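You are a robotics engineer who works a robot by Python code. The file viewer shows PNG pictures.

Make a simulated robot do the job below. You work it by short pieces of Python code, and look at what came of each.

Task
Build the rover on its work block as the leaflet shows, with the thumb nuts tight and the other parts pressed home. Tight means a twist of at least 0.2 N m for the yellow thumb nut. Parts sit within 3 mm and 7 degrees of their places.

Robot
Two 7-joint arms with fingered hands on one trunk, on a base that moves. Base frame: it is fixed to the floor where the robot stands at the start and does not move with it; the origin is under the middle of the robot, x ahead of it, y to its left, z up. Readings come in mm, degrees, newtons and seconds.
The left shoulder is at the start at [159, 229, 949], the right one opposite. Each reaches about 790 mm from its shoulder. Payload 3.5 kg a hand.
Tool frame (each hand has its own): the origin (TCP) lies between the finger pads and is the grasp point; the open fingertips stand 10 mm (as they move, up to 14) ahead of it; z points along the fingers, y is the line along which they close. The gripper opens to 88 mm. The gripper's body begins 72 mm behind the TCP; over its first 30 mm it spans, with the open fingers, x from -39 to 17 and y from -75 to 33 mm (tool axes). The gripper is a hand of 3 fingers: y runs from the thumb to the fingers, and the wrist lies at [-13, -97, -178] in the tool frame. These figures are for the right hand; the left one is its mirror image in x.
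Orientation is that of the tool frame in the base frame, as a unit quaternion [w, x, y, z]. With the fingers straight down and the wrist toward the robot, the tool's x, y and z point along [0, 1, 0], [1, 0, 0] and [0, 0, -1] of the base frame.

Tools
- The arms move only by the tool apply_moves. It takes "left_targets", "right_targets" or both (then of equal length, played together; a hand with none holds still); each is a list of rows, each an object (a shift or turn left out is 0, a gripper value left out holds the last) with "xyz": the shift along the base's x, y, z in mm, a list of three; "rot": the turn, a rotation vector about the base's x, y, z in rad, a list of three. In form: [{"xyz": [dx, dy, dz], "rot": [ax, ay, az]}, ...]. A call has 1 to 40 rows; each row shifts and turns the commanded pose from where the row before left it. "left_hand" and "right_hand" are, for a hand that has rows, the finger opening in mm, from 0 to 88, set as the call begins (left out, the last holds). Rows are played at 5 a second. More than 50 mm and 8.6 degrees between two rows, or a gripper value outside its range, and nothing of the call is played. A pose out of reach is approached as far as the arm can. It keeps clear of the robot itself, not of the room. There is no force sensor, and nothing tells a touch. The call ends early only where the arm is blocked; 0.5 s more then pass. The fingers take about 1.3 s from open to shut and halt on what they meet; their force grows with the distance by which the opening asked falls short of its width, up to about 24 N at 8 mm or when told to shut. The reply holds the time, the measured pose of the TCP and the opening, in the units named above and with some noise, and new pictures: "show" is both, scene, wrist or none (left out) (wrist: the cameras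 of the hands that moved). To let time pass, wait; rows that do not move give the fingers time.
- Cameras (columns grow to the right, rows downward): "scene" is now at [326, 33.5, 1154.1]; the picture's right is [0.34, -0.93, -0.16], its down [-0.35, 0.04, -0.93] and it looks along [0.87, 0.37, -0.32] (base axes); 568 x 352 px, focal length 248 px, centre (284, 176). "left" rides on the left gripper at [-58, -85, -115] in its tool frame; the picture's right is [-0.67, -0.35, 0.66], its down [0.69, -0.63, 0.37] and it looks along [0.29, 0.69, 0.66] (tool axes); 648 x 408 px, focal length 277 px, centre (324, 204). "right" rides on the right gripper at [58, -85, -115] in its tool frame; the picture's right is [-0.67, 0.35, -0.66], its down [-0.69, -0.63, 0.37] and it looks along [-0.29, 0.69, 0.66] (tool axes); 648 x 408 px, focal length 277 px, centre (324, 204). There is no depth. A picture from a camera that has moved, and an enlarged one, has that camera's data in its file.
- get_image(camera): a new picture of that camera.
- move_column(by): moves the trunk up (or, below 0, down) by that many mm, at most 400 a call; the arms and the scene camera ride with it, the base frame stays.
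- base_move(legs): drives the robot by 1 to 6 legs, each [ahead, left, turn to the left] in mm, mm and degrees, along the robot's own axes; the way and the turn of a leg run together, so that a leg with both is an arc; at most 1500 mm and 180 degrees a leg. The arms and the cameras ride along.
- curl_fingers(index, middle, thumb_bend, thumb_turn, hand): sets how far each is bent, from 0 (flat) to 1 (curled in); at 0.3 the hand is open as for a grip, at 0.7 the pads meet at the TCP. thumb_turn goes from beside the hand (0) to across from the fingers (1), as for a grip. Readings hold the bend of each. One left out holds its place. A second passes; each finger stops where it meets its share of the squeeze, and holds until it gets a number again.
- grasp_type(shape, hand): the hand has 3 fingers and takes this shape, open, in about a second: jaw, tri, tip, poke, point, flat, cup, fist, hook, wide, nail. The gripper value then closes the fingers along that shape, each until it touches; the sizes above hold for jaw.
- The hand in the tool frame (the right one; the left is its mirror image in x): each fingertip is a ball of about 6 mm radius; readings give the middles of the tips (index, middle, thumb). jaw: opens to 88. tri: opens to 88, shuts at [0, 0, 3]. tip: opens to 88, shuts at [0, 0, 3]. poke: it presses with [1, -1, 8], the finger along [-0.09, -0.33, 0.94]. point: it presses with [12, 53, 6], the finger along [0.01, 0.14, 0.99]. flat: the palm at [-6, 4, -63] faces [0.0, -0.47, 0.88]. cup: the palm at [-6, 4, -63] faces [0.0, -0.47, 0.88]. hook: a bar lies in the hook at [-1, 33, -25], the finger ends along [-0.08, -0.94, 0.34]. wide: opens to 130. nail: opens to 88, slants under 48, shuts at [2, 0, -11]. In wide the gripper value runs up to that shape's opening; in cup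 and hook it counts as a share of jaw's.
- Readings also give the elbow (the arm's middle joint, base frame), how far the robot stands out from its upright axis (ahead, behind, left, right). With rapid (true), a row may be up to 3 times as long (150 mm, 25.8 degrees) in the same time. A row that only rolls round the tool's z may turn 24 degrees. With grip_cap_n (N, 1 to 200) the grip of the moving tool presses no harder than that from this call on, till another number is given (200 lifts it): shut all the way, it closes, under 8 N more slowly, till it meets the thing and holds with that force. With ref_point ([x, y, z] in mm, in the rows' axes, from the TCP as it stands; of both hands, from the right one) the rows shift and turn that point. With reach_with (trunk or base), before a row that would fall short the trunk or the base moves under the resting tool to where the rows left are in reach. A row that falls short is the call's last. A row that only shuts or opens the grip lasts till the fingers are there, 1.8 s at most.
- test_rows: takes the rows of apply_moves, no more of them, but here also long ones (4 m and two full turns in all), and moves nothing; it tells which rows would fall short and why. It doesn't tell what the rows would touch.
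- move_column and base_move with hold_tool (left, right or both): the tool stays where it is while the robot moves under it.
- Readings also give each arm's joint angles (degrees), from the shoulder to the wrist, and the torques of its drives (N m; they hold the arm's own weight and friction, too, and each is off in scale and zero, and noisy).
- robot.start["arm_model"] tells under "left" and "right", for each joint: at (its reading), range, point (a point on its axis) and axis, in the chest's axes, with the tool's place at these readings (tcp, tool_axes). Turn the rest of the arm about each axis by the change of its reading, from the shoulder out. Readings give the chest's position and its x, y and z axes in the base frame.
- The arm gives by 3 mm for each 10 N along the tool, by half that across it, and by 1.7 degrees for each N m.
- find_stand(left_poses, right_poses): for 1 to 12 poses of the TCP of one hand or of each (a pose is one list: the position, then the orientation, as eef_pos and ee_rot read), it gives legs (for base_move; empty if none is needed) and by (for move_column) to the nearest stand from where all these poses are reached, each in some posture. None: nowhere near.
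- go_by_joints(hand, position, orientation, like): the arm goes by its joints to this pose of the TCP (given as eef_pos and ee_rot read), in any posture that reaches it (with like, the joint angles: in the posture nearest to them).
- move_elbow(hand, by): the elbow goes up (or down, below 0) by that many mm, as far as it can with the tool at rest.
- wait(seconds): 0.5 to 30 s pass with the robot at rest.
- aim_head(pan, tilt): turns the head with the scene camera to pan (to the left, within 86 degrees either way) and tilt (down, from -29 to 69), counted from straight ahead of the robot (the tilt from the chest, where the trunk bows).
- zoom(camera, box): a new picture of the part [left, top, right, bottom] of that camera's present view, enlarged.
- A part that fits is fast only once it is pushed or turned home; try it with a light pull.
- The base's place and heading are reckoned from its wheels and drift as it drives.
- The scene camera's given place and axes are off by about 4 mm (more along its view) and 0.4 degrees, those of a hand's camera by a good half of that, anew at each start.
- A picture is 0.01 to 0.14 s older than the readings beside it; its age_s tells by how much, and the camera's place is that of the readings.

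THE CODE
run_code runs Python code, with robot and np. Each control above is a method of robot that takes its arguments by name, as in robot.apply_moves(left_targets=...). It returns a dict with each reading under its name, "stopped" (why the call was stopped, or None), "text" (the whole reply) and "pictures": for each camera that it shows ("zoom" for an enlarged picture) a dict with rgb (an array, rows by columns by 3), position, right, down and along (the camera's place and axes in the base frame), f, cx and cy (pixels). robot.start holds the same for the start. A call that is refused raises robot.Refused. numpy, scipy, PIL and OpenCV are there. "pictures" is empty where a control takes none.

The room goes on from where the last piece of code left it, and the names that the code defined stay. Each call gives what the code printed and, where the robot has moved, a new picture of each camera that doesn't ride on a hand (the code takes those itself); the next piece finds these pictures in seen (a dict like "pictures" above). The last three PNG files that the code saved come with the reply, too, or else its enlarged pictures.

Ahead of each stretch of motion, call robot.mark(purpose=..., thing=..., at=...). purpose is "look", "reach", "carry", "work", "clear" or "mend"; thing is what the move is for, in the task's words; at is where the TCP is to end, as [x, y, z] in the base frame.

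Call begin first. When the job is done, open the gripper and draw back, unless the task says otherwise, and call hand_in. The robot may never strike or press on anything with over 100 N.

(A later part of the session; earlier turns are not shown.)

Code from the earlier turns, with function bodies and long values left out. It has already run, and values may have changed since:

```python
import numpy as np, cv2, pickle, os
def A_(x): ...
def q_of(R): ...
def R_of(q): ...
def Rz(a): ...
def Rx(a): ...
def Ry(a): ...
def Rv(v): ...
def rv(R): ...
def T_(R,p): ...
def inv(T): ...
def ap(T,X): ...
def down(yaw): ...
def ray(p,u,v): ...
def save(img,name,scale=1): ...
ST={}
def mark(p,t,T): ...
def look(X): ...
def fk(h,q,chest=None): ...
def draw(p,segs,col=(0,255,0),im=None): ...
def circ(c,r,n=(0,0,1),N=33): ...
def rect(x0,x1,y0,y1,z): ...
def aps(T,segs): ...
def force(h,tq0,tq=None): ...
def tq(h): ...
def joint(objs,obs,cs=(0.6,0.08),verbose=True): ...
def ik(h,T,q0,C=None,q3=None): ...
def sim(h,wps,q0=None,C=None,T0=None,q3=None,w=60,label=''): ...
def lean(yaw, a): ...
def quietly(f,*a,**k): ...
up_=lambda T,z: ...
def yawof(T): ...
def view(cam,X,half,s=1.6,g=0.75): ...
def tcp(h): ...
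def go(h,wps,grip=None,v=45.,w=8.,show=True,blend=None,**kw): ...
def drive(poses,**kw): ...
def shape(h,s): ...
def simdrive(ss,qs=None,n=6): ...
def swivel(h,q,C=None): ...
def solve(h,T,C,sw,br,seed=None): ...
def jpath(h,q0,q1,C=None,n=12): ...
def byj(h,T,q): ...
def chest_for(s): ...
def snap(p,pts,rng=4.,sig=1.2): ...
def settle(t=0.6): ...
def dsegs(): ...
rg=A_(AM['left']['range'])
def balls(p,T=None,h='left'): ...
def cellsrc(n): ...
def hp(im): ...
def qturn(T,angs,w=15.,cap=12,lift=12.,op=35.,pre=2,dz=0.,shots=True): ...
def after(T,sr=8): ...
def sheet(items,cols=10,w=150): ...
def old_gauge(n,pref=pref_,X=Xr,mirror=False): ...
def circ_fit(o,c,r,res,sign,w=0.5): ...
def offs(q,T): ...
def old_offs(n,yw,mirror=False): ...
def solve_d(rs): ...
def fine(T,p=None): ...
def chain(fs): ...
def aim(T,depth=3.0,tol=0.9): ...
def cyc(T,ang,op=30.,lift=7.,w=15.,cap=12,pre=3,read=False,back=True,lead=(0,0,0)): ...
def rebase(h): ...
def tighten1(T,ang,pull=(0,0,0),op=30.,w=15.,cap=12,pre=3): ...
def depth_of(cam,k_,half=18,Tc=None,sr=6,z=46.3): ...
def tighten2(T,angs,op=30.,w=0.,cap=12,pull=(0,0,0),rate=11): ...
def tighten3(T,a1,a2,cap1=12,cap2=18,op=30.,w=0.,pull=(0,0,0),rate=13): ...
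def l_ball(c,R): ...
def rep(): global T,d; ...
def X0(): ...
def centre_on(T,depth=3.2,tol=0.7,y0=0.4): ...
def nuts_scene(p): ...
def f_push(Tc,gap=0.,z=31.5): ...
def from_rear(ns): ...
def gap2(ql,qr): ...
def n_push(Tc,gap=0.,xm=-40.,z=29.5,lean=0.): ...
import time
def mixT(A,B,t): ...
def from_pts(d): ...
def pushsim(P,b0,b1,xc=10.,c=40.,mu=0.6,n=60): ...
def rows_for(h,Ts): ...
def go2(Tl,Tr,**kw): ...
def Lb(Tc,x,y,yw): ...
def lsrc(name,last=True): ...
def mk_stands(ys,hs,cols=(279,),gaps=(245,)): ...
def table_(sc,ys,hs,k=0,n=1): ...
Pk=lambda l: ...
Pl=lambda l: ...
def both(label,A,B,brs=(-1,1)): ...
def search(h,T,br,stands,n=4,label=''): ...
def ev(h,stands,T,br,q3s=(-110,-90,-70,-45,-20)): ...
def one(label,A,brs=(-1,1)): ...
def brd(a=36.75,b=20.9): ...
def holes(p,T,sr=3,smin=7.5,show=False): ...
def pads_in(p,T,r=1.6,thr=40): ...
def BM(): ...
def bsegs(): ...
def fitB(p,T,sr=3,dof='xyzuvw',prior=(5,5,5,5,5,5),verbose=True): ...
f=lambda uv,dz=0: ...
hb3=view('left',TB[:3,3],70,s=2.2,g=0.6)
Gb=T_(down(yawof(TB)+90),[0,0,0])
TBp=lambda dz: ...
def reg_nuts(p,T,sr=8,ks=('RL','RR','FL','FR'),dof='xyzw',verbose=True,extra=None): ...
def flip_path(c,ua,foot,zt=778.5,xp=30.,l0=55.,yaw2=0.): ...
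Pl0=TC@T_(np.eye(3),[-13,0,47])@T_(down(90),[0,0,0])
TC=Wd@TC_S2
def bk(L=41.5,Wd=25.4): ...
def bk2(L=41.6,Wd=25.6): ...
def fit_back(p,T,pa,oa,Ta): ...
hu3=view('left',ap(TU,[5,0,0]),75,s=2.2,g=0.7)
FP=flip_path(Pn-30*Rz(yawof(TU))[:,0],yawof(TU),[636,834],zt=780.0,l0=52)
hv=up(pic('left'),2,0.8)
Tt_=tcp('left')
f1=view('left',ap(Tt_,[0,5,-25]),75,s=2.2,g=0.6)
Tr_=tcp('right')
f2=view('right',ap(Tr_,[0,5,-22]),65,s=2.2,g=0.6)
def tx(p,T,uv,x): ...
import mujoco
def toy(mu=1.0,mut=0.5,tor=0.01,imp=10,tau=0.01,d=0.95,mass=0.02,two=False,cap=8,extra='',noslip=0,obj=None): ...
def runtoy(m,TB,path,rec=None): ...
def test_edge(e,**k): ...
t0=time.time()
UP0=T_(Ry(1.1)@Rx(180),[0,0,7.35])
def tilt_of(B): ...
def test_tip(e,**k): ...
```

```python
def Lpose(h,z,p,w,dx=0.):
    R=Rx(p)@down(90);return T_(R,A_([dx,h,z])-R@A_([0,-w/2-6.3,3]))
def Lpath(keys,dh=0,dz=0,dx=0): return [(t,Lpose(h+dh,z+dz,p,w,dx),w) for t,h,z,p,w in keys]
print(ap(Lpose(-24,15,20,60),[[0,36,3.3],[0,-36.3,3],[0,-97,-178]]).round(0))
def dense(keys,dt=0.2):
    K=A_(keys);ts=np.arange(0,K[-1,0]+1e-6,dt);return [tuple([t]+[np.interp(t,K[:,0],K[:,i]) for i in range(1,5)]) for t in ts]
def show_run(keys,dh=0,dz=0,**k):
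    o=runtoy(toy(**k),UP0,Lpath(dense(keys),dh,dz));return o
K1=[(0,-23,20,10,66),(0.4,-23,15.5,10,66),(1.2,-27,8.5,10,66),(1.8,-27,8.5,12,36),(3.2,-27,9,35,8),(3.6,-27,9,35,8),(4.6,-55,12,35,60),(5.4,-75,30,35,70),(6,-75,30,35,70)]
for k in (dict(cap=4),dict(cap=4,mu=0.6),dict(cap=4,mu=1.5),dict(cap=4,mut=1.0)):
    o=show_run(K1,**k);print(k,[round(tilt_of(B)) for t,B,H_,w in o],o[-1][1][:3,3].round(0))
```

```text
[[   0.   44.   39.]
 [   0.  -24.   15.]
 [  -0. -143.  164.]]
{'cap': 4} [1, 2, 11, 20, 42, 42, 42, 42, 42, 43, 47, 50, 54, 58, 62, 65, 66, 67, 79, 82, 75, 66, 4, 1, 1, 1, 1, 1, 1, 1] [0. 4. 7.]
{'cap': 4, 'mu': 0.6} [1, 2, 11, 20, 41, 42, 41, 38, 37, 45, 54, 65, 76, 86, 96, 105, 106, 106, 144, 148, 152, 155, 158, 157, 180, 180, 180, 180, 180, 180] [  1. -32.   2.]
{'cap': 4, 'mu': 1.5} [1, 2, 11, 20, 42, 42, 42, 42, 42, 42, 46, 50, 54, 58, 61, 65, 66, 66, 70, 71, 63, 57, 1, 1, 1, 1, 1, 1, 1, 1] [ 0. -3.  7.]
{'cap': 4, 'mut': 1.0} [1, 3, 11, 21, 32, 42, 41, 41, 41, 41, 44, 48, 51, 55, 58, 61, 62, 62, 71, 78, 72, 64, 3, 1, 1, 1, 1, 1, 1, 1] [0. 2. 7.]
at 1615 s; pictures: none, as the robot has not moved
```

```python
def fkey(t,hf,zf,p,w):
    d=w+12.3;return (t,hf-d*np.cos(np.radians(p)),zf-d*np.sin(np.radians(p)),p,w)
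def ftip(k): t,h,z,p,w=k;d=w+12.3;return (round(h+d*np.cos(np.radians(p)),1),round(z+d*np.sin(np.radians(p)),1))
VAR=[dict(mu=mu,mut=mut,imp=imp,cap=5) for mu,mut,imp in ((0.6,0.4,10),(1,0.5,10),(1.5,0.5,10),(1,1,10),(1.0,0.3,5),(2,0.8,20))];MODS=[toy(**k) for k in VAR]
ERR=[(0,0),(1.2,1.2),(-1.2,1.2),(1.2,-1.0),(-1.2,-1.0)]
def score(keys,errs=ERR,mods=None,full=False):
    D=dense(keys);out=[[runtoy(m,UP0,Lpath(D,*e))[-1][1] for e in errs] for m in (mods or MODS)]
    if full: print([[(round(tilt_of(B)),round(B[1,3])) for B in r] for r in out])
    return np.mean([[tilt_of(B)>170 for B in r] for r in out])
base=[(0,-23,20,5,66),(0.4,-23,15.5,5,66),(1.2,-27,8.5,5,66)]
K2=base+[(2.0,-27,8.5,12,32),(2.8,-27,9,30,30),fkey(3.4,-2,42,26,48),fkey(4.4,-32,44,20,80),fkey(5,-45,46,18,88),fkey(5.6,-45,70,18,88)]
print([ftip(k) for k in K2]);t0=time.time()
for m in MODS: o=runtoy(m,UP0,Lpath(dense(K2)));print([round(tilt_of(B)) for t,B,H_,w in o],o[-1][1][:3,3].round(0))
print(score(K2,full=True),time.time()-t0)
```

```text
[(np.float64(55.0), np.float64(26.8)), (np.float64(55.0), np.float64(22.3)), (np.float64(51.0), np.float64(15.3)), (np.float64(16.3), np.float64(17.7)), (np.float64(9.6), np.float64(30.1)), (np.float64(-2.0), np.float64(42.0)), (np.float64(-32.0), np.float64(44.0)), (np.float64(-45.0), np.float64(46.0)), (np.float64(-45.0), np.float64(70.0))]
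[1, 1, 7, 19, 42, 42, 41, 36, 30, 42, 47, 52, 57, 62, 67, 73, 78, 86, 94, 110, 180, 180, 180, 180, 180, 180, 180, 180] [  1. -54.   2.]
[1, 1, 7, 17, 41, 42, 42, 42, 42, 42, 46, 51, 56, 61, 67, 73, 78, 86, 94, 111, 180, 180, 180, 180, 180, 180, 180, 180] [  0. -54.   2.]
[1, 1, 7, 17, 41, 42, 42, 42, 42, 42, 46, 51, 56, 61, 67, 73, 78, 86, 94, 109, 180, 180, 180, 180, 180, 180, 180, 180] [  0. -54.   2.]
[1, 1, 7, 17, 29, 41, 41, 41, 41, 41, 41, 46, 51, 55, 63, 69, 74, 82, 90, 99, 180, 180, 180, 180, 180, 180, 180, 180] [ -0. -56.   2.]
[1, 1, 7, 25, 42, 42, 42, 39, 33, 42, 47, 52, 57, 62, 65, 70, 75, 84, 92, 101, 180, 180, 180, 180, 180, 180, 180, 180] [  1. -55.   2.]
[1, 1, 7, 16, 28, 41, 41, 41, 41, 41, 42, 47, 52, 57, 64, 70, 75, 83, 91, 100, 178, 180, 180, 180, 180, 180, 180, 180] [  0. -56.   2.]
[[(180, -54), (180, -54), (180, -56), (180, -52), (180, -54)], [(180, -54), (180, -53), (180, -68), (180, -55), (180, -54)], [(180, -54), (180, -54), (180, -67), (180, -55), (180, -54)], [(180, -56), (180, -56), (180, -55), (180, -57), (180, -57)], [(180, -55), (1, -13), (1, -15), (180, -51), (180, -53)], [(180, -56), (180, -56), (180, -59), (180, -57), (180, -55)]]
0.9333333333333333 11.926901578903198
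at 1615 s; pictures: none, as the robot has not moved
```

```python
s_=cellsrc([n for n in range(560,620) if cellsrc(n).startswith('### %d\nimport mujoco'%n)][0]) if False else None
import inspect
def runtoy2(m,TB,path):
    d=mujoco.MjData(m);d.qpos[:3]=TB[:3,3]/1e3;d.qpos[3:7]=q_of(TB[:3,:3]);T=path[0][1];d.qpos[7:10]=T[:3,3]/1e3;d.qpos[10:14]=q_of(T[:3,:3]);d.qpos[14::3]=A_(path[0][2])/1e3;out=[]
    for (t0,A,wa),(t1,B,wb) in zip(path,path[1:]):
        n=max(1,int(round((t1-t0)/0.01)));dr=rv(B[:3,:3]@A[:3,:3].T)
        for i in range(1,n+1):
            s=i/n;d.mocap_pos[0]=(A[:3,3]+(B[:3,3]-A[:3,3])*s)/1e3;d.mocap_quat[0]=q_of(Rv(dr*s)@A[:3,:3]);d.ctrl[:]=(A_(wa)+(A_(wb)-A_(wa))*s)/1e3;mujoco.mj_step(m,d,5)
        out.append((t1,T_(R_of(d.qpos[3:7]),d.qpos[:3]*1e3),B,d.qpos[14]*1e3))
    return out
def setgeo(m,F,Th):
    for b,s,pts in (('i',1,F),('m',1,F),('t',-1,Th)):
        g0=m.body(b).geomadr[0]
        for j,(a,c) in enumerate(zip(pts,pts[1:])):
            a=A_([0,s*a[0],a[1]])/1e3;c=A_([0,s*c[0],c[1]])/1e3;m.geom_pos[g0+j]=(a+c)/2;m.geom_size[g0+j,1]=np.linalg.norm(c-a)/2;q=np.zeros(4);mujoco.mju_quatZ2Vec(q,c-a);m.geom_quat[g0+j]=q
    return m
GEO=[([(6,3.3),(16,-6.5),(23,-27),(14,-65)],[(6.3,3),(12,-16.5),(18,-50)]),([(6,3.3),(12.4,-9),(18.4,-27),(16,-65)],[(6.3,3),(12,-16.5),(18,-50)])]
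MODS=[setgeo(toy(**dict(k,cap=c)),*GEO[g]) for k,c,g in zip(VAR,(5,5,10,5,5,5),(0,1,0,0,1,0))]
def L2(keys,dh=0,dz=0,dx=0): return [(t,Lpose(h+dh,z+dz,p,66,dx),[f,f,33]) for t,h,z,p,f in dense(keys)]
def score2(keys,errs,full=True):
    out=[[runtoy2(m,UP0,L2(keys,*e))[-1][1] for e in errs] for m in MODS]
    if full: [print([(round(tilt_of(B)),round(B[1,3]),round(yawof(B))) for B in r]) for r in out]
    return np.mean([[tilt_of(B)>170 for B in r] for r in out])
K3=[(0,-23,20,6,33),(0.4,-23,15.5,6,33),(1.2,-27.5,7.8,8,33),(1.6,-27.5,7.8,8,33),(2.4,-27.5,7.8,8,-2),(3.2,-27.5,8.5,30,-2),(3.8,-38,17,32,-2),(4.6,-68,20,30,-2),(5.4,-98,20,30,-2),(5.8,-105,40,30,-2),(6.2,-105,40,30,-2)]
for m in MODS: o=runtoy2(m,UP0,L2(K3));print([round(tilt_of(B)) for t,B,H_,w in o],o[-1][1][:3,3].round(0))
print(score2(K3,[(1.5,1.2,0),(-1.5,1.2,2),(1.5,-1.2,-2),(-1.5,-1.2,0),(0,2,0),(3,0,0),(-2.5,0,0)]))
```

```text
[1, 1, 8, 25, 42, 42, 42, 42, 42, 42, 42, 42, 42, 48, 53, 59, 65, 71, 77, 86, 97, 143, 146, 152, 180, 180, 180, 180, 180, 180, 180] [  0. -48.   2.]
[1, 1, 7, 19, 42, 42, 42, 42, 42, 42, 42, 42, 45, 51, 56, 61, 67, 72, 78, 87, 97, 142, 146, 152, 180, 180, 180, 180, 180, 180, 180] [  0. -50.   2.]
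[1, 1, 7, 19, 42, 43, 42, 42, 42, 42, 42, 42, 42, 48, 54, 59, 65, 71, 77, 86, 97, 142, 144, 148, 152, 180, 180, 180, 180, 180, 180] [  0. -58.   2.]
[1, 1, 7, 18, 32, 42, 41, 41, 41, 41, 41, 41, 41, 45, 51, 57, 64, 70, 76, 85, 95, 129, 145, 151, 176, 180, 180, 180, 180, 180, 180] [  0. -53.   2.]
[1, 1, 8, 27, 42, 42, 42, 42, 42, 42, 42, 42, 47, 51, 56, 61, 66, 72, 77, 87, 97, 143, 147, 154, 180, 180, 180, 180, 180, 180, 180] [  1. -46.   2.]
[1, 1, 7, 17, 30, 43, 42, 42, 42, 41, 41, 41, 41, 45, 52, 58, 64, 70, 76, 86, 96, 141, 143, 145, 148, 152, 180, 180, 180, 180, 180] [  1. -66.   2.]
[(180, -47, 1), (180, -50, 1), (180, -46, 1), (180, -49, 1), (180, -49, 1), (180, -45, 1), (180, -50, 1)]
[(180, -49, 1), (180, -52, 0), (180, -48, 0), (180, -51, 0), (180, -51, 0), (180, -49, 0), (180, -52, 1)]
[(180, -57, 0), (180, -60, -1), (180, -56, 0), (180, -59, 0), (180, -59, 0), (180, -56, 0), (180, -59, 0)]
[(180, -53, 0), (180, -54, 1), (180, -53, 0), (180, -53, 0), (180, -53, 0), (180, -53, 0), (180, -54, 0)]
[(1, -18, 0), (1, -21, 0), (1, -26, 0), (180, -48, 1), (1, -18, 0), (180, -43, 1), (180, -49, 1)]
[(180, -67, -1), (180, -68, -1), (180, -66, 0), (180, -66, -1), (180, -66, -1), (180, -68, 0), (180, -68, 0)]
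0.9047619047619048
at 1615 s; pictures: none, as the robot has not moved
```

```python
K4=[(0,-23,20,6,33),(0.4,-23,15.5,6,33),(1.2,-27.5,7.6,8,33),(1.6,-27.5,7.6,8,33),(2.4,-27.5,7.6,8,-2),(3.4,-27.5,8.8,42,-2),(3.8,-36,14,42,-2),(4.6,-66,16,36,-2),(5.4,-98,18,30,-2),(5.8,-105,40,26,-2),(6.2,-105,40,26,-2)]
print(score2(K4,[(1.5,1.2,0),(-1.5,1.2,2),(1.5,-1.2,-2),(-1.5,-1.2,0),(0,2,0),(3,0,0),(-2.5,0,0)]))
TU=joint({'B':dict(m=bk(),T=T_(Rz(72),[609,804,789]),prior=[9,9,2,.5,.5,9])},[(hv,{'B':{'h3':(862,260),'h4':(1004,346),'h1':(948,570),'h2':(850,470)}})],cs=(.01,.01))['B'][0]
def Lw(k,TU,zt): 
    F=T_(Rz(yawof(TU)+180),[TU[0,3],TU[1,3],zt]);return F@Lpose(k[1],k[2],k[3],66)
W=[Lw(k,TU,779.5) for k in K4];print(yawof(W[0])-90,W[0][:3,1].round(2))
q=sim('left',[up_(W[0],40),W[2],W[5],W[8],W[9]],w=60)
G0=T_(down(-18),[552,810,790]);G1=T_(down(-175),ap(TC,[-13,0,50]))
q=sim('left',[G0,T_(down(-70),[560,740,800]),T_(down(-125),[560,700,860]),G1],q0=q,w=36)
```

```text
[(180, -46, 1), (180, -49, 1), (180, -45, 0), (180, -48, 1), (180, -48, 1), (180, -44, 1), (180, -50, 1)]
[(180, -49, 0), (180, -52, 0), (180, -47, 0), (180, -51, 0), (180, -51, 0), (180, -46, 0), (180, -52, 1)]
[(180, -69, -1), (180, -75, -2), (180, -70, 0), (180, -71, 0), (115, -88, -2), (180, -67, -1), (180, -71, 0)]
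[(180, -50, 0), (180, -53, 1), (180, -50, 0), (180, -52, 0), (180, -53, 0), (180, -50, 0), (180, -53, 0)]
[(180, -47, 1), (180, -48, 0), (180, -45, 1), (180, -47, 1), (180, -49, 1), (180, -43, 1), (180, -49, 1)]
[(180, -84, 0), (180, -76, 2), (132, -79, 1), (180, -89, -1), (111, -90, -2), (132, -77, -2), (180, -80, 0)]
0.9047619047619048
B [607.8  803.78 790.08] [ 0.06  2.41 69.84] sd [0.87 0.75 0.75 0.41 0.53 0.43] 
 rms 0.54 [('l0.h1', 0.75), ('l0.h3', 0.66), ('l0.h4', 0.42)] cam dev [0.]
-20.160929845913728 [ 0.93 -0.34  0.1 ]
 q [ 26.  63. -44.  93.  63. -35.  22.] err 0 margin 40(j4) leaf/wall/table [331. 343.  90.] elbow [ 268.  949. 1111.]
 q [ 22.  57. -44.  86.  60. -27.  14.] err 0 margin 58(j4) leaf/wall/table [374. 349.  38.] elbow [ 261.  932. 1080.]
 q [ 10.  56. -44.  81.  44.  27.  -4.] err 0 margin 57(j4) leaf/wall/table [384. 361.  26.] elbow [ 211.  932. 1060.]
 q [  4.  68. -44.  95.  68.  16. -17.] err 0 margin 49(j4) leaf/wall/table [409. 403.  33.] elbow [ 178.  966. 1109.]
 q [  4.  73. -44. 101.  93.  12. -36.] err 0 margin 43(j4) leaf/wall/table [421. 434.  65.] elbow [ 180.  977. 1135.]
 q [  16.   63.  -44.   97.  216.   35. -169.] err 0 margin -52(j5) leaf/wall/table [381. 419.  39.] elbow [ 229.  953. 1098.]
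 q [  27.   55.  -44.   84.  258.   58. -259.] err 0 margin -94(j5) leaf/wall/table [321. 420.  41.] elbow [ 285.  922. 1080.]
 q [  42.   44.  -44.   75.  241.  109. -317.] err 0 margin -145(j7) leaf/wall/table [272. 350.  61.] elbow [ 362.  873. 1088.]
 q [  51.   16.  -44.   63.  187.  153. -374.] err 0 margin -202(j7) leaf/wall/table [131. 340. 108.] elbow [ 415.  728. 1062.]
at 1615 s; pictures: none, as the robot has not moved
```

```python
q0=A_(ST['left_joint angles']);print(q0,swivel('left',q0))
Ws=[Lw((0,h,z,p),TU,779.5) for h,z,p in ((-23,50,6),(-27.5,8,8),(-27.5,8,15),(-27.5,8,22),(-27.5,9,29),(-27.5,9,36),(-66,16,33),(-98,18,28),(-105,45,20))]+[up_(G0,30),G0]
def trace(Ws,q,C=None,q3=None):
    out=[];Tp=fk('left',q,C)[0]
    for T in Ws:
        for s in (0.25,0.5,0.75,1): q,e=ik('left',mixT(Tp,T,s),q,C,q3)
        Tp=T;out.append(q.copy())
    return A_(out)
for st in ((153,452,3),(153,452,-15),(150,560,3),(150,620,-10)):
  C=chest_for(st)
  for q3 in (-20,-70,-110):
    q=quietly(sim,'left',[Ws[0]],C=C,q3=q3);Q=trace(Ws,q,C);print(st,q3,'j5',Q[:,4].round().astype(int).tolist(),'j6',Q[:,5].round().astype(int).tolist(),'j7',Q[[0,5,-1],6].round())
q=quietly(sim,'left',[G0]);q=sim('left',[G0,T_(down(-70),[560,740,800]),T_(down(-125),[560,700,860]),G1],q0=q,w=36)
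```

```text
[ 19.   48.  -44.5 102.6   2.8 -71.8  39.9] -21.695116198779253
(153, 452, 3) -20 j5 [66, 65, 67, 74, 97, 144, 139, 114, 66, 62, 60] j6 [-51, -43, -33, -23, -15, -14, -11, -9, -18, -54, -51] j7 [  7. -98.  12.]
(153, 452, 3) -70 j5 [51, 39, -11, -62, -81, -89, -85, -81, -58, 42, 39] j6 [-21, -15, -10, -14, -23, -33, -32, -29, -19, -27, -24] j7 [ 40. 174.  52.]
(153, 452, 3) -110 j5 [-10, -36, -52, -59, -62, -64, -65, -65, -59, 4, -6] j6 [-13, -16, -25, -35, -45, -56, -54, -49, -35, -20, -20] j7 [114. 182. 111.]
(153, 452, -15) -20 j5 [48, 45, 20, -53, -98, -112, -104, -96, -70, 35, 38] j6 [-25, -21, -11, -7, -15, -24, -26, -25, -22, -27, -27] j7 [ 37. 179.  44.]
(153, 452, -15) -70 j5 [-13, -32, -51, -61, -67, -70, -69, -68, -62, -12, -15] j6 [-18, -20, -28, -37, -47, -57, -58, -56, -46, -24, -24] j7 [113. 178. 116.]
(153, 452, -15) -110 j5 [-35, -44, -50, -53, -54, -53, -55, -57, -58, -27, -31] j6 [-25, -31, -42, -53, -64, -75, -75, -71, -56, -29, -31] j7 [147. 187. 145.]
(150, 560, 3) -20 j5 [48, 44, 42, 40, 42, 57, 42, 36, 37, 47, 44] j6 [-64, -54, -43, -32, -21, -10, -13, -19, -36, -71, -66] j7 [ 21. -25.  23.]
(150, 560, 3) -70 j5 [36, 25, 5, -18, -40, -58, -52, -44, -16, 35, 31] j6 [-39, -33, -29, -28, -30, -35, -36, -35, -34, -48, -45] j7 [ 64. 138.  70.]
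(150, 560, 3) -110 j5 [11, -3, -18, -29, -37, -43, -43, -40, -27, 17, 12] j6 [-32, -32, -37, -44, -52, -60, -60, -56, -48, -40, -39] j7 [109. 162. 110.]
(150, 620, -10) -20 j5 [38, 31, 23, 13, -2, -30, -23, -11, 10, 37, 33] j6 [-65, -55, -44, -34, -23, -14, -18, -23, -39, -73, -67] j7 [41. 65. 41.]
(150, 620, -10) -70 j5 [24, 13, -3, -18, -32, -44, -41, -36, -17, 25, 21] j6 [-50, -46, -46, -47, -50, -54, -56, -55, -55, -59, -56] j7 [ 89. 136.  93.]
(150, 620, -10) -110 j5 [11, 1, -9, -17, -24, -30, -30, -28, -18, 15, 11] j6 [-48, -49, -55, -63, -70, -78, -79, -76, -69, -57, -56] j7 [123. 160. 125.]
 q [ 16.  63. -44.  97.  54. -35.  29.] err 0 margin 47(j4) leaf/wall/table [381. 419.  39.] elbow [ 229.  953. 1098.]
 q [ 27.  55. -44.  84. 109. -58. -48.] err 0 margin 49(j4) leaf/wall/table [321. 420.  41.] elbow [ 285.  922. 1080.]
 q [  42.   44.  -44.   75.  131. -109.  -67.] err 0 margin 33(j5) leaf/wall/table [272. 350.  61.] elbow [ 362.  873. 1088.]
 q [  51.   16.  -44.   63.  136. -153.  -65.] err 0 margin 11(j6) leaf/wall/table [131. 340. 108.] elbow [ 415.  728. 1062.]
at 1615 s; pictures: none, as the robot has not moved
```

```python
UP1=T_(Rz(-90),[0,0,0])@UP0
GEO1=[([(6,3.3),(11.5,-8.5),(16,-27.6),(5,-65)],[(6.3,2),(9,-18),(10,-50)]),([(6,3.3),(13,-8),(18,-27),(8,-65)],[(6.3,2),(10,-18),(12,-50)])]
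MODS1=[setgeo(toy(**dict(k,cap=c)),*GEO1[g]) for k,c,g in zip(VAR,(5,5,10,5,5,5),(0,1,0,0,1,0))]
def L3(keys,dh=0,dz=0,dx=0): return [(t,Lpose(h+dh,z+dz,p,88,dx),[f,f,44]) for t,h,z,p,f in dense(keys)]
def fk3(t,hf,zf,p,f):
    d=f+6+50.3;return (t,hf-d*np.cos(np.radians(p)),zf-d*np.sin(np.radians(p)),p,f)
def score3(keys,errs,full=True):
    out=[[runtoy2(m,UP1,L3(keys,*e))[-1][1] for e in errs] for m in MODS1]
    if full: [print([(round(tilt_of(B)),round(B[1,3]),round(yawof(B))) for B in r]) for r in out]
    return np.mean([[tilt_of(B)>170 for B in r] for r in out])
E7=[(1.5,1.2,0),(-1.5,1.2,2),(1.5,-1.2,-2),(-1.5,-1.2,0),(0,2,0),(3,0,0),(-2,0,0)]
K5=[(0,-38.5,20,10,43),(0.4,-38.5,15.5,12,43),(1.2,-43,8,16,43),(1.6,-43,8,16,43),(2.4,-43,8,16,8),(3.4,-43,8.8,44,8),fk3(4.0,-8,66,42,8),fk3(4.6,-32,72,38,8),fk3(5.2,-56,72,34,8),fk3(6,-100,70,30,8),fk3(6.6,-120,85,26,8),fk3(7,-120,85,26,8)]
print(A_(K5).round(0))
for m in MODS1: o=runtoy2(m,UP1,L3(K5));print([round(tilt_of(B)) for t,B,H_,w in o],o[-1][1][:3,3].round(0))
print(score3(K5,E7))
```

```text
[[   0.  -38.   20.   10.   43.]
 [   0.  -38.   16.   12.   43.]
 [   1.  -43.    8.   16.   43.]
 [   2.  -43.    8.   16.   43.]
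 [   2.  -43.    8.   16.    8.]
 [   3.  -43.    9.   44.    8.]
 [   4.  -56.   23.   42.    8.]
 [   5.  -83.   32.   38.    8.]
 [   5. -109.   36.   34.    8.]
 [   6. -156.   38.   30.    8.]
 [   7. -178.   57.   26.    8.]
 [   7. -178.   57.   26.    8.]]
[1, 1, 10, 20, 28, 33, 33, 33, 33, 33, 36, 37, 42, 47, 53, 58, 64, 68, 74, 75, 80, 85, 90, 96, 127, 141, 147, 168, 180, 180, 180, 180, 180, 180, 180] [ -1. -88.   2.]
[1, 1, 9, 19, 28, 33, 33, 33, 33, 33, 34, 34, 40, 45, 51, 56, 62, 65, 66, 69, 74, 80, 85, 91, 97, 140, 144, 150, 180, 180, 180, 180, 180, 180, 180] [ -1. -95.   2.]
[1, 1, 9, 19, 28, 33, 33, 33, 33, 33, 33, 33, 38, 44, 49, 54, 59, 64, 65, 67, 72, 78, 83, 89, 105, 136, 138, 142, 148, 179, 180, 180, 180, 180, 180] [  -2. -112.    2.]
[1, 1, 9, 19, 28, 33, 33, 33, 33, 33, 33, 33, 39, 44, 50, 55, 61, 65, 69, 73, 79, 84, 96, 136, 139, 143, 148, 178, 180, 180, 180, 180, 180, 180, 180] [ -3. -89.   2.]
[1, 1, 10, 20, 28, 33, 33, 33, 33, 33, 34, 34, 40, 45, 51, 56, 62, 66, 67, 69, 73, 78, 83, 89, 94, 109, 145, 151, 180, 180, 180, 180, 180, 180, 180] [ -3. -90.   2.]
[1, 1, 9, 19, 28, 33, 33, 33, 33, 33, 33, 33, 38, 44, 49, 55, 60, 64, 68, 73, 78, 84, 90, 96, 139, 139, 142, 147, 154, 180, 180, 180, 180, 180, 180] [  -0. -105.    2.]
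[(180, -88, 88), (1, -37, -91), (180, -91, 89), (180, -87, 87), (1, -12, -90), (180, -88, 88), (180, -90, 88)]
[(180, -92, 88), (1, -34, -90), (180, -94, 89), (180, -98, 88), (1, -9, -90), (180, -92, 89), (180, -98, 87)]
[(180, -104, 88), (36, -163, -90), (180, -101, 89), (180, -108, 87), (15, -158, -90), (180, -104, 88), (180, -109, 88)]
[(180, -91, 88), (180, -97, 87), (180, -89, 89), (180, -89, 85), (1, -9, -90), (180, -89, 89), (180, -92, 86)]
[(180, -87, 87), (1, -41, -90), (180, -92, 88), (180, -94, 87), (1, -23, -90), (180, -88, 87), (180, -94, 87)]
[(180, -104, 90), (180, -100, 90), (180, -134, 91), (180, -107, 90), (1, -27, -89), (180, -98, 90), (180, -102, 89)]
0.7619047619047619
at 1615 s; pictures: none, as the robot has not moved
```

```python
def K6(p1=9,f=8,drag=0,z0=7.6):
    K=[(0,-38.5,20,p1,43),(0.4,-38.5,15.5,p1,43),(1.2,-43,z0,p1,43),(1.6,-43,z0,p1,43),(2.4,-43,z0,p1,f),(3.6,-43+drag,8.8,44,f)]
    return K+[fk3(t,h+drag,z,p,f) for t,h,z,p in ((4.2,-8,66,42),(4.8,-32,72,38),(5.4,-56,72,34),(6.2,-100,74,28),(6.8,-115,100,20),(7.2,-115,100,20))]
for kw in (dict(),dict(drag=70),dict(p1=5,drag=70,f=12)):
    print(kw);print(score3(K6(**kw),E7))
def Lw1(k,TU,zt): 
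    F=T_(Rz(yawof(TU)+90),[TU[0,3],TU[1,3],zt]);return F@Lpose(k[1],k[2],k[3],88)
ys=[500,560,620,680];hs=[-25,-12,0,12,25];stands=mk_stands(ys,hs)
for drag in (70,):
    W=[Lw1(k,TU,779.5) for k in K6(drag=drag)];print(W[0][:3,3],W[0][:3,1].round(2),W[-2][:3,3])
    for br in (-1,1): print(br);table_(np.min([ev('left',stands,W[i],br)[0] for i in (2,5,9,10)],0),ys,hs)
table_(np.min([ev('left',stands,T,-1)[0] for T in (T_(down(-20),[622,835,790]),Pl0)],0),ys,hs)
```

```text
{}
[(180, -79, 87), (180, -81, 95), (180, -58, 86), (180, -82, 88), (180, -81, 87), (180, -78, 87), (180, -83, 87)]
[(180, -84, 88), (180, -93, 91), (180, -83, 89), (180, -86, 88), (180, -88, 87), (180, -82, 88), (180, -87, 88)]
[(180, -95, 88), (180, -107, 91), (180, -102, 89), (180, -104, 88), (180, -104, 87), (180, -95, 88), (180, -101, 87)]
[(180, -88, 88), (180, -93, 91), (180, -87, 89), (180, -90, 89), (180, -92, 88), (180, -87, 88), (180, -91, 88)]
[(180, -76, 87), (180, -86, 93), (180, -78, 89), (180, -80, 87), (180, -84, 87), (180, -76, 87), (180, -83, 87)]
[(180, -113, 89), (180, -99, 90), (180, -129, 90), (180, -133, 89), (180, -109, 89), (180, -117, 89), (180, -124, 89)]
1.0
{'drag': 70}
[(180, -9, 87), (180, -12, 95), (180, 17, 86), (180, -11, 88), (180, -11, 87), (180, -7, 88), (180, -13, 88)]
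[(180, -13, 88), (180, -24, 91), (180, -13, 89), (180, -14, 88), (180, -20, 88), (180, -11, 88), (180, -17, 88)]
[(180, -25, 87), (180, -37, 91), (180, -32, 89), (180, -35, 87), (180, -35, 88), (180, -26, 87), (180, -32, 86)]
[(180, -20, 86), (48, -87, -90), (180, -20, 89), (180, -21, 87), (180, -28, 88), (180, -25, 88), (180, -26, 87)]
[(180, -8, 87), (180, -16, 94), (180, -8, 89), (180, -11, 87), (180, -13, 87), (180, -6, 87), (180, -13, 87)]
[(180, -36, 88), (43, -86, -91), (180, -59, 90), (180, -60, 88), (44, -84, -95), (180, -43, 89), (180, -47, 88)]
0.9285714285714286
{'p1': 5, 'drag': 70, 'f': 12}
[(180, -7, 88), (180, -8, 95), (180, -6, 89), (180, -10, 88), (180, -8, 86), (180, -5, 88), (180, -10, 88)]
[(180, -9, 89), (180, -16, 91), (180, -10, 89), (180, -13, 88), (180, -15, 89), (180, -8, 89), (180, -13, 89)]
[(180, -22, 89), (180, -28, 91), (180, -30, 89), (180, -33, 88), (180, -30, 88), (180, -26, 89), (180, -30, 88)]
[(180, -18, 88), (180, -23, 94), (180, -16, 89), (180, -19, 88), (180, -29, 88), (180, -17, 88), (180, -21, 88)]
[(180, -2, 89), (180, -12, 92), (180, -3, 88), (180, -7, 88), (180, -7, 89), (180, -2, 89), (180, -7, 88)]
[(180, -32, 89), (180, -35, 90), (180, -58, 89), (180, -57, 88), (180, -37, 89), (180, -42, 89), (180, -51, 88)]
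1.0
[604.1  793.72 810.33] [-0.34 -0.93  0.16] [628.19 859.33 877.53]
-1
        -25  -12    0   12   25
  500:   20    .    .    .    .
  560:   14   12    .    .    .
  620:    9   17    .    .    .
  680:   14   18    .    .    .
1
        -25  -12    0   12   25
  500:   28    .    .    .    .
  560:   47   22    .    .    .
  620:   54   33    .    .    .
  680:   56   34    .    .    .
        -25  -12    0   12   25
  500:   17   25   35   43   32
  560:   24   34   42   34   21
  620:   33   36   34   22    9
  680:   31   32   23   10    .
at 1615 s; pictures: none, as the robot has not moved
```

```python
KF=K6(p1=5,drag=70,f=12);W=[Lw1(k,TU,779.5) for k in KF];G0=T_(down(-20),[615,812,790])
Ws=[up_(W[0],40),W[2],W[5],W[7],W[9],W[10],up_(G0,30),G0,up_(Pl0,25),Pl0]
for st in ((153,500,-25),(150,560,-20),(147,620,-15),(143,680,-15)):
  C=chest_for(st)
  for q3 in (-20,-45,-75):
    q=quietly(sim,'left',[up_(tcp('left'),40),T_(down(-65),[600,810,860]),Ws[0]],C=C,q3=q3);Q=trace(Ws,q,C);mg=np.minimum(Q-rg[:,0],rg[:,1]-Q)
    print(st,q3,'m',mg.min(0).round().astype(int).tolist(),'j5',Q[:,4].round().astype(int).tolist(),'j6',Q[:,5].round().astype(int).tolist())
```

```text
(153, 500, -25) -20 m [43, 35, 127, 12, -21, 26, 86] j5 [145, 140, 185, 183, 179, 173, 27, 30, 20, 14] j6 [-82, -86, -130, -129, -138, -121, -27, -27, -117, -109]
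(153, 500, -25) -45 m [59, 56, 102, 11, -6, 34, 34] j5 [-60, -66, -65, -65, -80, -67, 170, 170, 137, 137] j6 [70, 73, 123, 121, 130, 113, 24, 24, 127, 120]
(153, 500, -25) -75 m [82, 51, 72, 10, -25, 38, -89] j5 [-189, -189, -141, -144, -146, -158, -14, -17, 57, 51] j6 [-63, -64, -119, -118, -126, -108, -27, -27, -120, -117]
(150, 560, -20) -20 m [57, 12, 127, 23, -8, 40, 94] j5 [132, 127, 172, 170, 167, 161, 41, 39, -1, -3] j6 [-89, -91, -121, -120, -124, -114, -48, -46, -107, -101]
(150, 560, -20) -45 m [70, 48, 102, 22, -24, 32, 49] j5 [144, 141, 188, 185, 182, 175, 28, 25, 43, 35] j6 [-72, -74, -111, -110, -114, -103, -39, -38, -132, -124]
(150, 560, -20) -75 m [92, 62, 72, 21, -44, 39, 58] j5 [158, 158, 208, 205, 200, 190, 175, 171, 154, 153] j6 [-61, -61, -107, -104, -108, -96, 36, 35, 125, 121]
(147, 620, -15) -20 m [66, -4, 127, 34, 4, 45, 96] j5 [122, 117, 160, 159, 156, 150, 42, 39, -18, -18] j6 [-98, -97, -116, -115, -119, -112, -66, -61, -95, -91]
(147, 620, -15) -45 m [80, 32, 102, 33, -14, 35, 59] j5 [132, 130, 178, 175, 171, 164, 37, 33, 33, 26] j6 [-77, -77, -105, -103, -107, -98, -55, -52, -129, -121]
(147, 620, -15) -75 m [100, 49, 72, 32, -37, 39, 23] j5 [147, 148, 201, 196, 191, 181, 27, 23, 63, 57] j6 [-60, -61, -99, -96, -99, -89, -48, -46, -125, -121]
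(143, 680, -15) -20 m [71, -9, 127, 35, 11, 53, 96] j5 [114, 110, 153, 151, 149, 143, 37, 33, -23, -23] j6 [-100, -97, -109, -108, -111, -107, -76, -70, -94, -90]
(143, 680, -15) -45 m [83, 22, 102, 34, -7, 39, 60] j5 [125, 123, 171, 168, 164, 157, 37, 33, 28, 22] j6 [-76, -76, -98, -95, -98, -91, -66, -62, -125, -119]
(143, 680, -15) -75 m [104, 39, 72, 34, -32, 41, 24] j5 [141, 142, 196, 191, 185, 175, 32, 27, 64, 58] j6 [-57, -58, -91, -87, -89, -80, -58, -55, -123, -119]
at 1615 s; pictures: none, as the robot has not moved
```

```python
SF=(146,600,-20);C=chest_for(SF);Hf=up_(W[0],45)
for sw in (15,30,45):
    m,q1=solve('left',Hf,C,sw,1);Q=trace(Ws[:6],q1,C);print(sw,q1.round(),np.minimum(Q-rg[:,0],rg[:,1]-Q).min(0).round())
for sw in (0,15,30,45):
    m,q2=solve('left',up_(G0,30),C,sw,-1);Q=trace(Ws[6:],q2,C);print(sw,q2.round(),np.minimum(Q-rg[:,0],rg[:,1]-Q).min(0).round())
m,q1=solve('left',up_(Hf,30),C,30,1);T0_=tcp('left');Tl_=T_(lean(-35,-15),T0_[:3,3]+A_([0,0,60]));ql=sim('left',[Tl_],w=44);simdrive([SF],{'left':ql});o=jpath('left',ql,q1,C)
```

```text
15 [ 32.  75. -59.  89. -70.  64.  66.] [ 95.  73.  88.  50.  93.  62. 107.]
30 [ 50.  78. -85.  89. -50.  54.  58.] [106.  70.  62.  50. 114.  65. 114.]
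45 [  68.   76. -113.   89.  -29.   49.   46.] [102.  71.  34.  50. 136.  62. 127.]
0 [  2.  68. -35. 113.  35. -51.  69.] [ 67.  29. 112.  29. 129.  38.  71.]
15 [ 16.  77. -55. 114.  27. -46.  86.] [ 80.  49.  92.  28. 112.  29.  35.]
30 [ 38.  81. -83. 114.  17. -44. 106.] [101.  59.  64.  28.  96.  42.  13.]
45 [  62.   79. -114.  114.    6.  -43.  127.] [82. 55. 33. 28. 93. 67. -1.]
 q [ 32.  70. -44. 102.  69. -47.  12.] err 0 margin 37(j4) leaf/wall/table [337. 349. 104.] elbow [ 277.  963. 1155.]
left leaf/wall/table [339. 265. 160.] tcp path [[628.0, 814.0], [679.0, 786.0], [724.0, 749.0]] z 913.0
right leaf/wall/table [164. 357. 412.] tcp path [[669.0, 293.0], [616.0, 268.0], [560.0, 253.0]] z 1237.0
gaps [247, 250, 252, 252, 250, 247, 242]
jpath leaf/wall/table [303. 240. 128.] tcp [[724.0, 749.0, 913.0], [767.0, 727.0, 940.0], [748.0, 701.0, 950.0], [682.0, 712.0, 923.0], [604.0, 793.0, 882.0]] max tilt 36.0 min z 882.0
at 1615 s; pictures: none, as the robot has not moved
```

```python
mark('mend','main board (tip it up with the thumb and push it over)',W[2])
go('left',[Tl_],v=30,w=8.4,show=False);shape('left','jaw');r=drive([SF]);byj('left',up_(Hf,30),q1);look([600,700,800]);settle(0.2)
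ps=view('scene',[580,690,800],190,s=2.2,g=0.7);Ts,os_=reg_nuts(ps,TC,18);save(draw(ps,aps(Ts,dsegs())),'a.png');print(ST['left_fingertips'])
hv=view('left',TU[:3,3],80,s=2.2,g=0.6);save(hv['rgb'],'b.png')
```

```text
jaw [[-4.5, 47.3, 1.9], [8.8, 46.1, 3.9], [-0.3, -48.9, 0.5]]
t 1620.3 base [140.0, 607.5, -20.5] chest [132.7, 608.7, 1242.8] trunk [-318.0, 137.0] stopped None []
took 2.2999999999999545 stands out [550.0, 257.0, 578.0, 549.0]
left at [604.  794.2 881.7] e [ 0.2  1.1 -0.1] [ 0.1 -0.   0.1] w 87.3 q [ 54.  83. -88.  95. -50.  54.  61.] sw 31 t 1622.9 
['nRL', 'nRR']
C [550.94 552.53 809.83] [  0.01   0.01 -85.12] sd [0.32 0.96 1.45 0.45] 
 rms 0.1 [('s0.nRL', 0.1), ('s0.nRR', 0.09)] cam dev [0.]
[[-4.8, 49.4, 2.0], [8.5, 50.7, 3.4], [0.2, -51.3, 0.8]]
at 1624 s; pictures: scene, a.png, b.png
```

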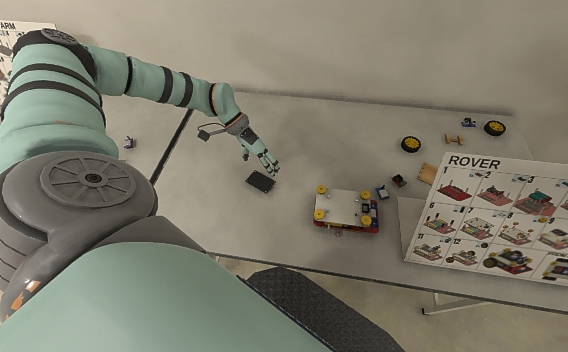

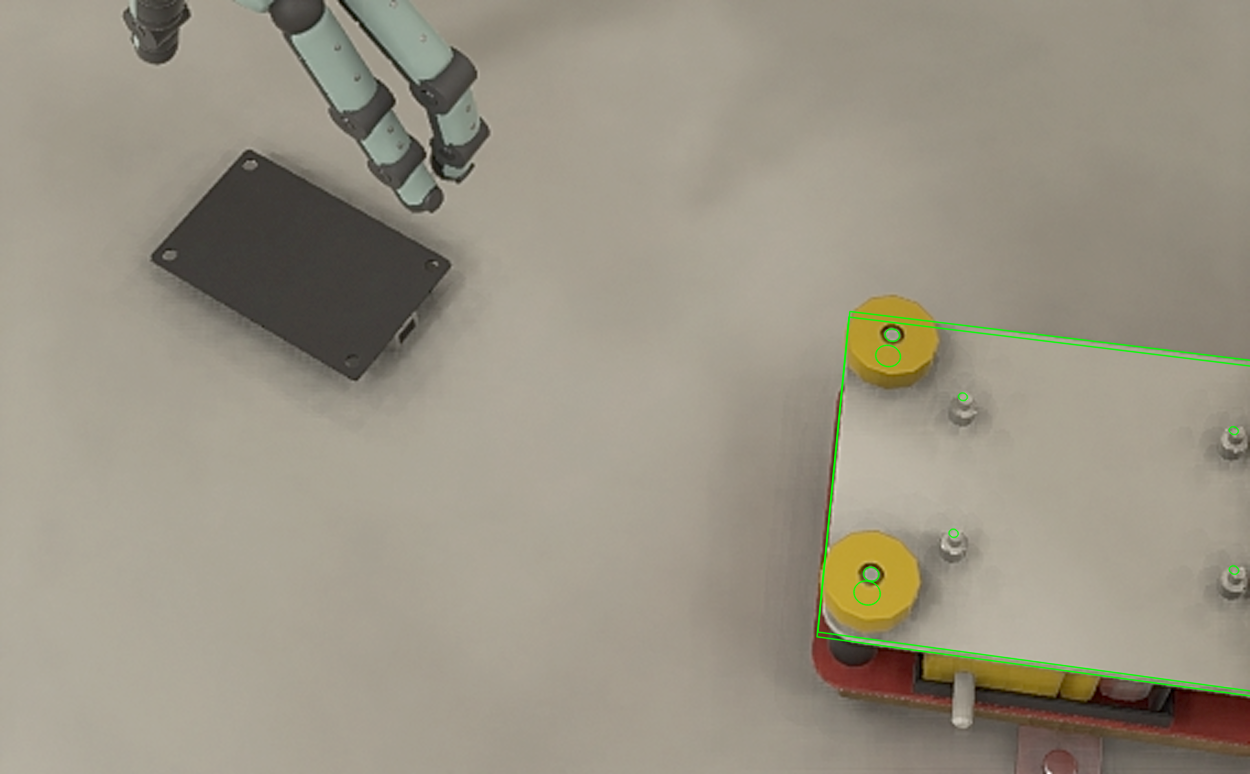

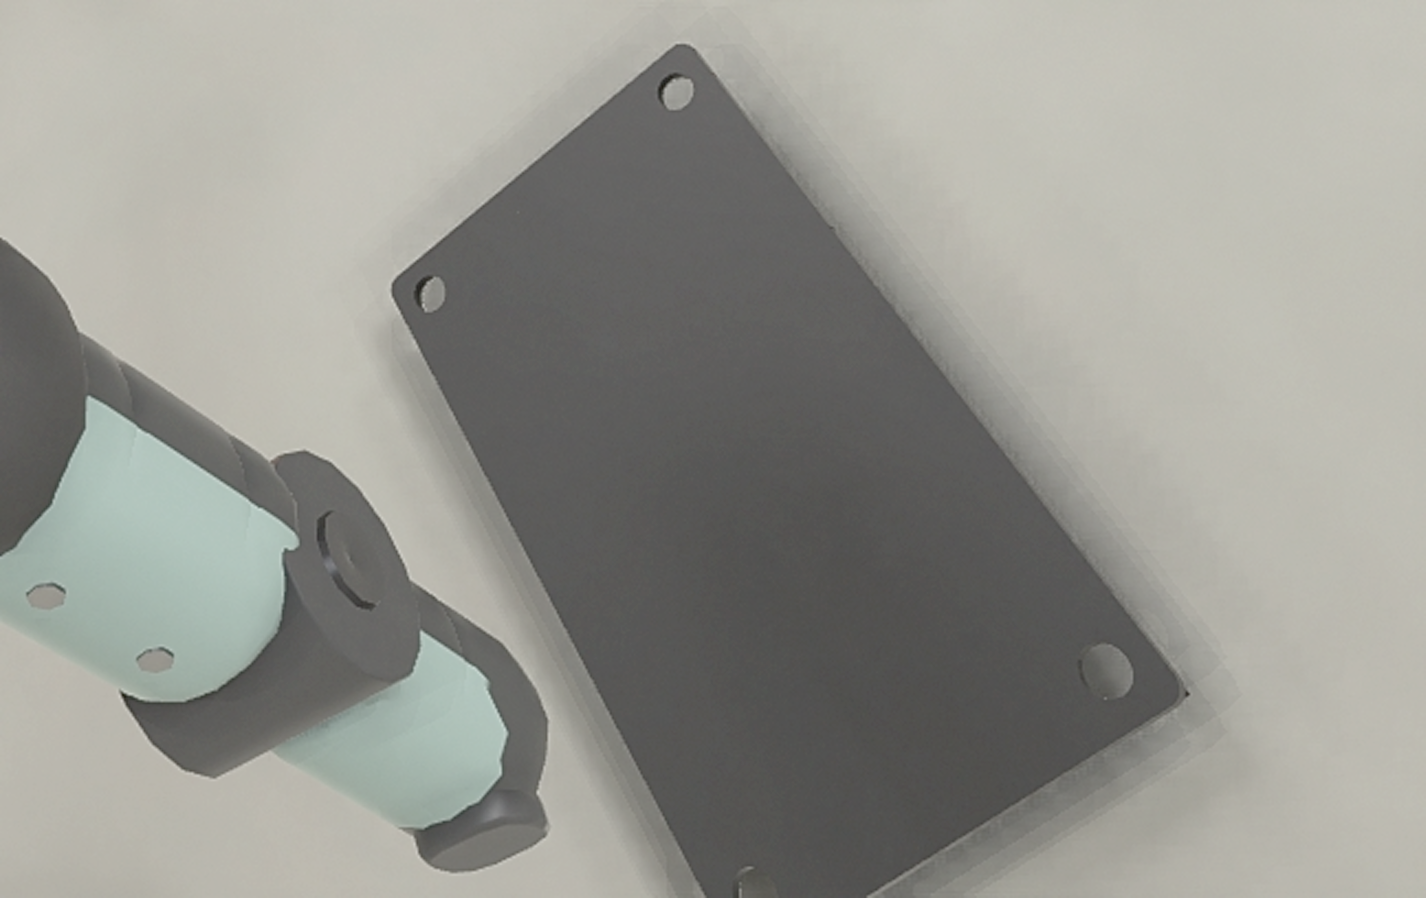

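```python
rebase('left');hv=view('left',TU[:3,3],80,s=2.2,g=0.6)
ou={'h4':(675,91),'h3':(429,293),'h1':(1105,671),'eR':snap(hv,[(440,392),(540,587),(660,815)],rng=6),'eU':snap(hv,[(440,238),(540,156),(640,75)],rng=6)}
osb={'h1':(169,255),'h2':(250,163),'h3':(433,264),'h4':(352,361)}
U=joint({'B':dict(m=bk2(41.98,25.8),T=T_(Rz(70)@Ry(1.2),TU[:3,3]),prior=[9,9,3,.3,.4,9])},[(hv,{'B':ou}),(ps,{'B':osb})],cs=(1,.1))
U=joint({'B':dict(m=bk2(41.98,25.8),T=U['B'][0],prior=[9,9,2,.2,.2,9])},[(hv,{'B':ou})],cs=(.01,.01));TU=U['B'][0];TUa=TU.copy();hva=hv;oua=ou
def Lpose(h,z,p,w,dx=0.):
    R=Rx(p)@down(90);return T_(R,A_([dx,h,z])-R@A_([0.2,-50.6,1.0]))
zt=TU[2,3]-9.4;W=[Lw1(k,TU,zt) for k in KF]
go('left',[up_(W[0],25),(W[0],10)],v=25,grip_cap_n=5,grip=88,blend=0);settle(0.3)
hv=view('left',TU[:3,3],85,s=2.2,g=0.6);save(draw(hv,aps(TU,[A_(rect(-41.98,41.98,-25.8,25.8,0))]+[A_(circ(x,2.4)) for x in bk().values()])+balls(hv)),'a.png')
print(zt,ap(inv(TU)@tcp('left'),A_(ST['left_fingertips'])).round(1));ps=view('scene',ap(TU,[0,0,10]),80,s=2.2,g=0.7);save(ps['rgb'],'b.png')
```

```text
B [607.78 803.93 791.08] [-0.3   0.97 69.6 ] sd [0.98 0.97 1.09 0.34 0.31 0.19] 
 rms 0.51 [('s1.h3', 0.79), ('l0.h3', 0.73), ('s1.h1', 0.65)] cam dev [0.52 0.4 ]
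B [608.18 804.55 791.35] [-0.37  0.89 69.57] sd [0.21 0.21 0.53 0.2  0.19 0.18] 
 rms 0.47 [('l0.h3', 0.69), ('l0.h4', 0.6), ('l0.eU', 0.46)] cam dev [0.]
left at [603.9 793.5 807.4] e [-0.2 -0.6 -0.4] [-0.1  0.1 -0.2] w 87.3 q [ 48.  73. -87.  83. -48.  53.  53.] elb [ 488. 1011. 1181.] t 1625.4
781.9518313942859 [[-61.5   4.9  17.4]
 [-62.9  -8.4  16. ]
 [ 39.   -0.1  11.3]]
at 1625 s; pictures: scene, a.png, b.png
```

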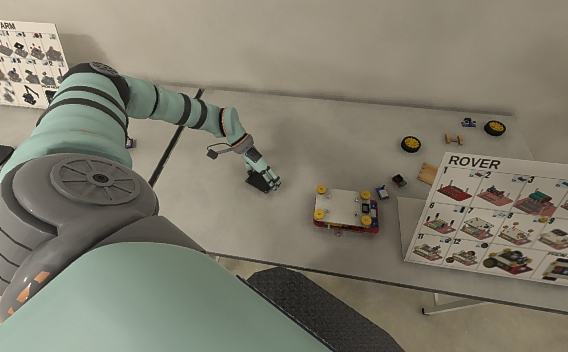

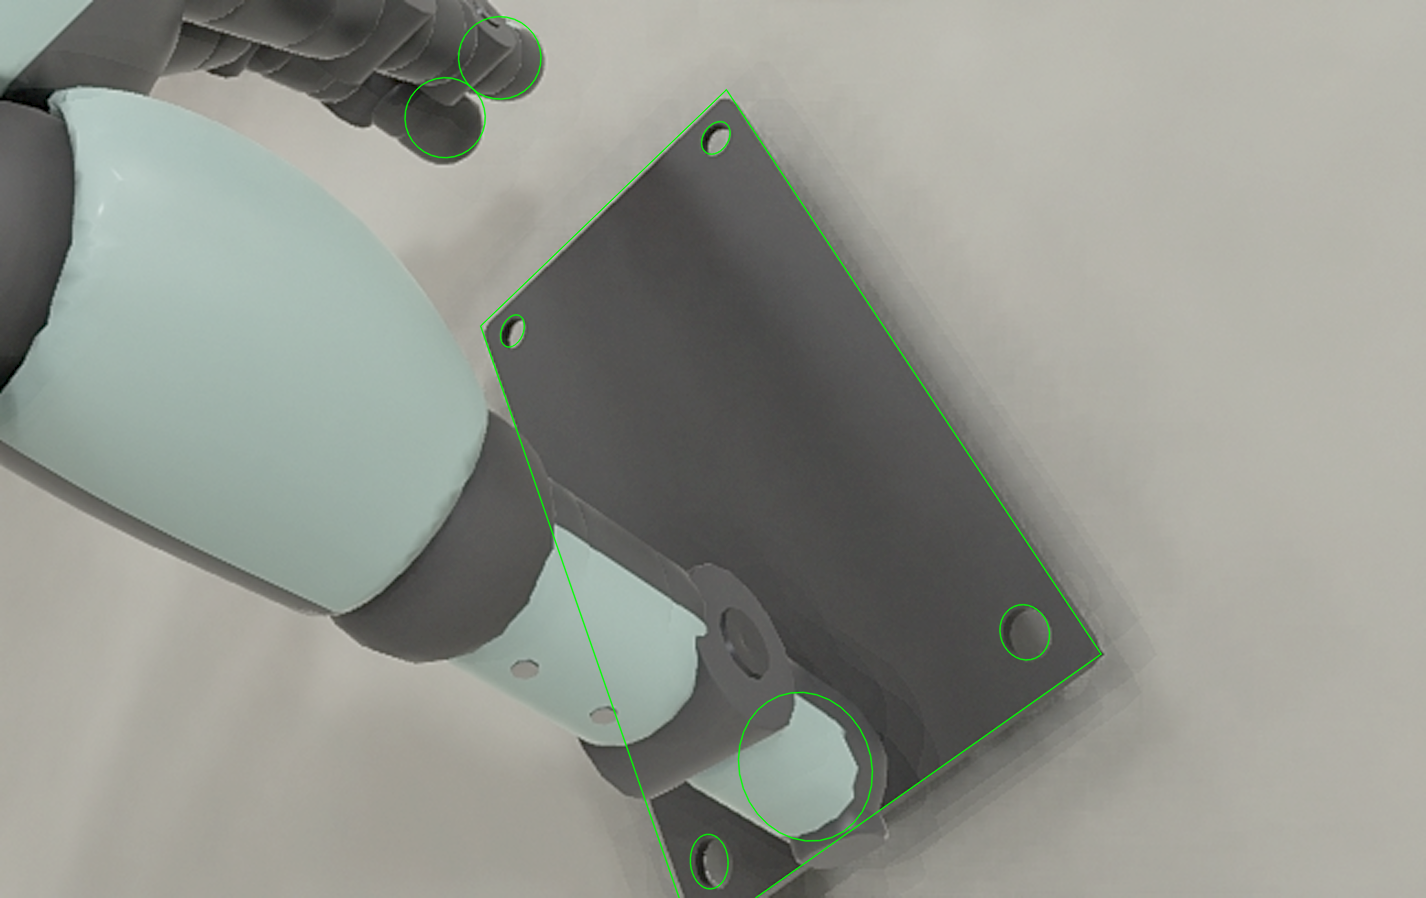

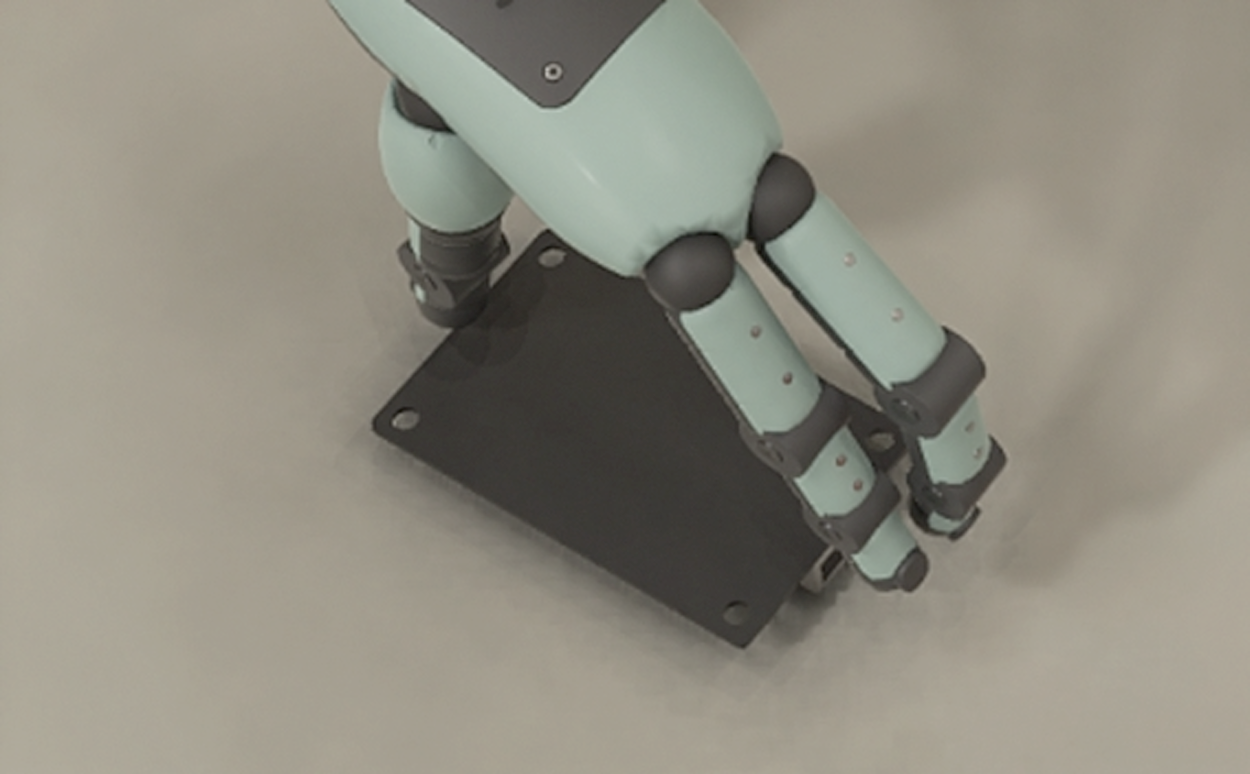

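```python
tq0=tq('left');W=[Lw1(k,TU,zt-0.7) for k in KF]
go('left',[(W[1],3),(W[2],2.2)],show=False);settle(0.2);print(force('left',tq0).round(1),ST['left_fingertips'])
hv=view('left',ap(TU,[0,0,15]),85,s=2.2,g=0.6);Tg=TU@T_(np.eye(3),[31.2,0,-8.8])@T_(Ry(32),[0,0,0])@T_(np.eye(3),[-31.2,0,8.8])
save(draw(hv,aps(Tg,[A_(rect(-41.98,41.98,-25.8,25.8,0))]+[A_(circ(x,2.4)) for x in bk().values()])+balls(hv)),'a.png');ps=view('scene',ap(TU,[0,0,10]),80,s=2.2,g=0.7);save(ps['rgb'],'b.png')
```

```text
[-0.  -0.4 -0.2] [[-4.8, 49.4, 2.0], [8.5, 50.7, 3.4], [0.2, -51.3, 0.8]]
at 1628 s; pictures: scene, a.png, b.png
```

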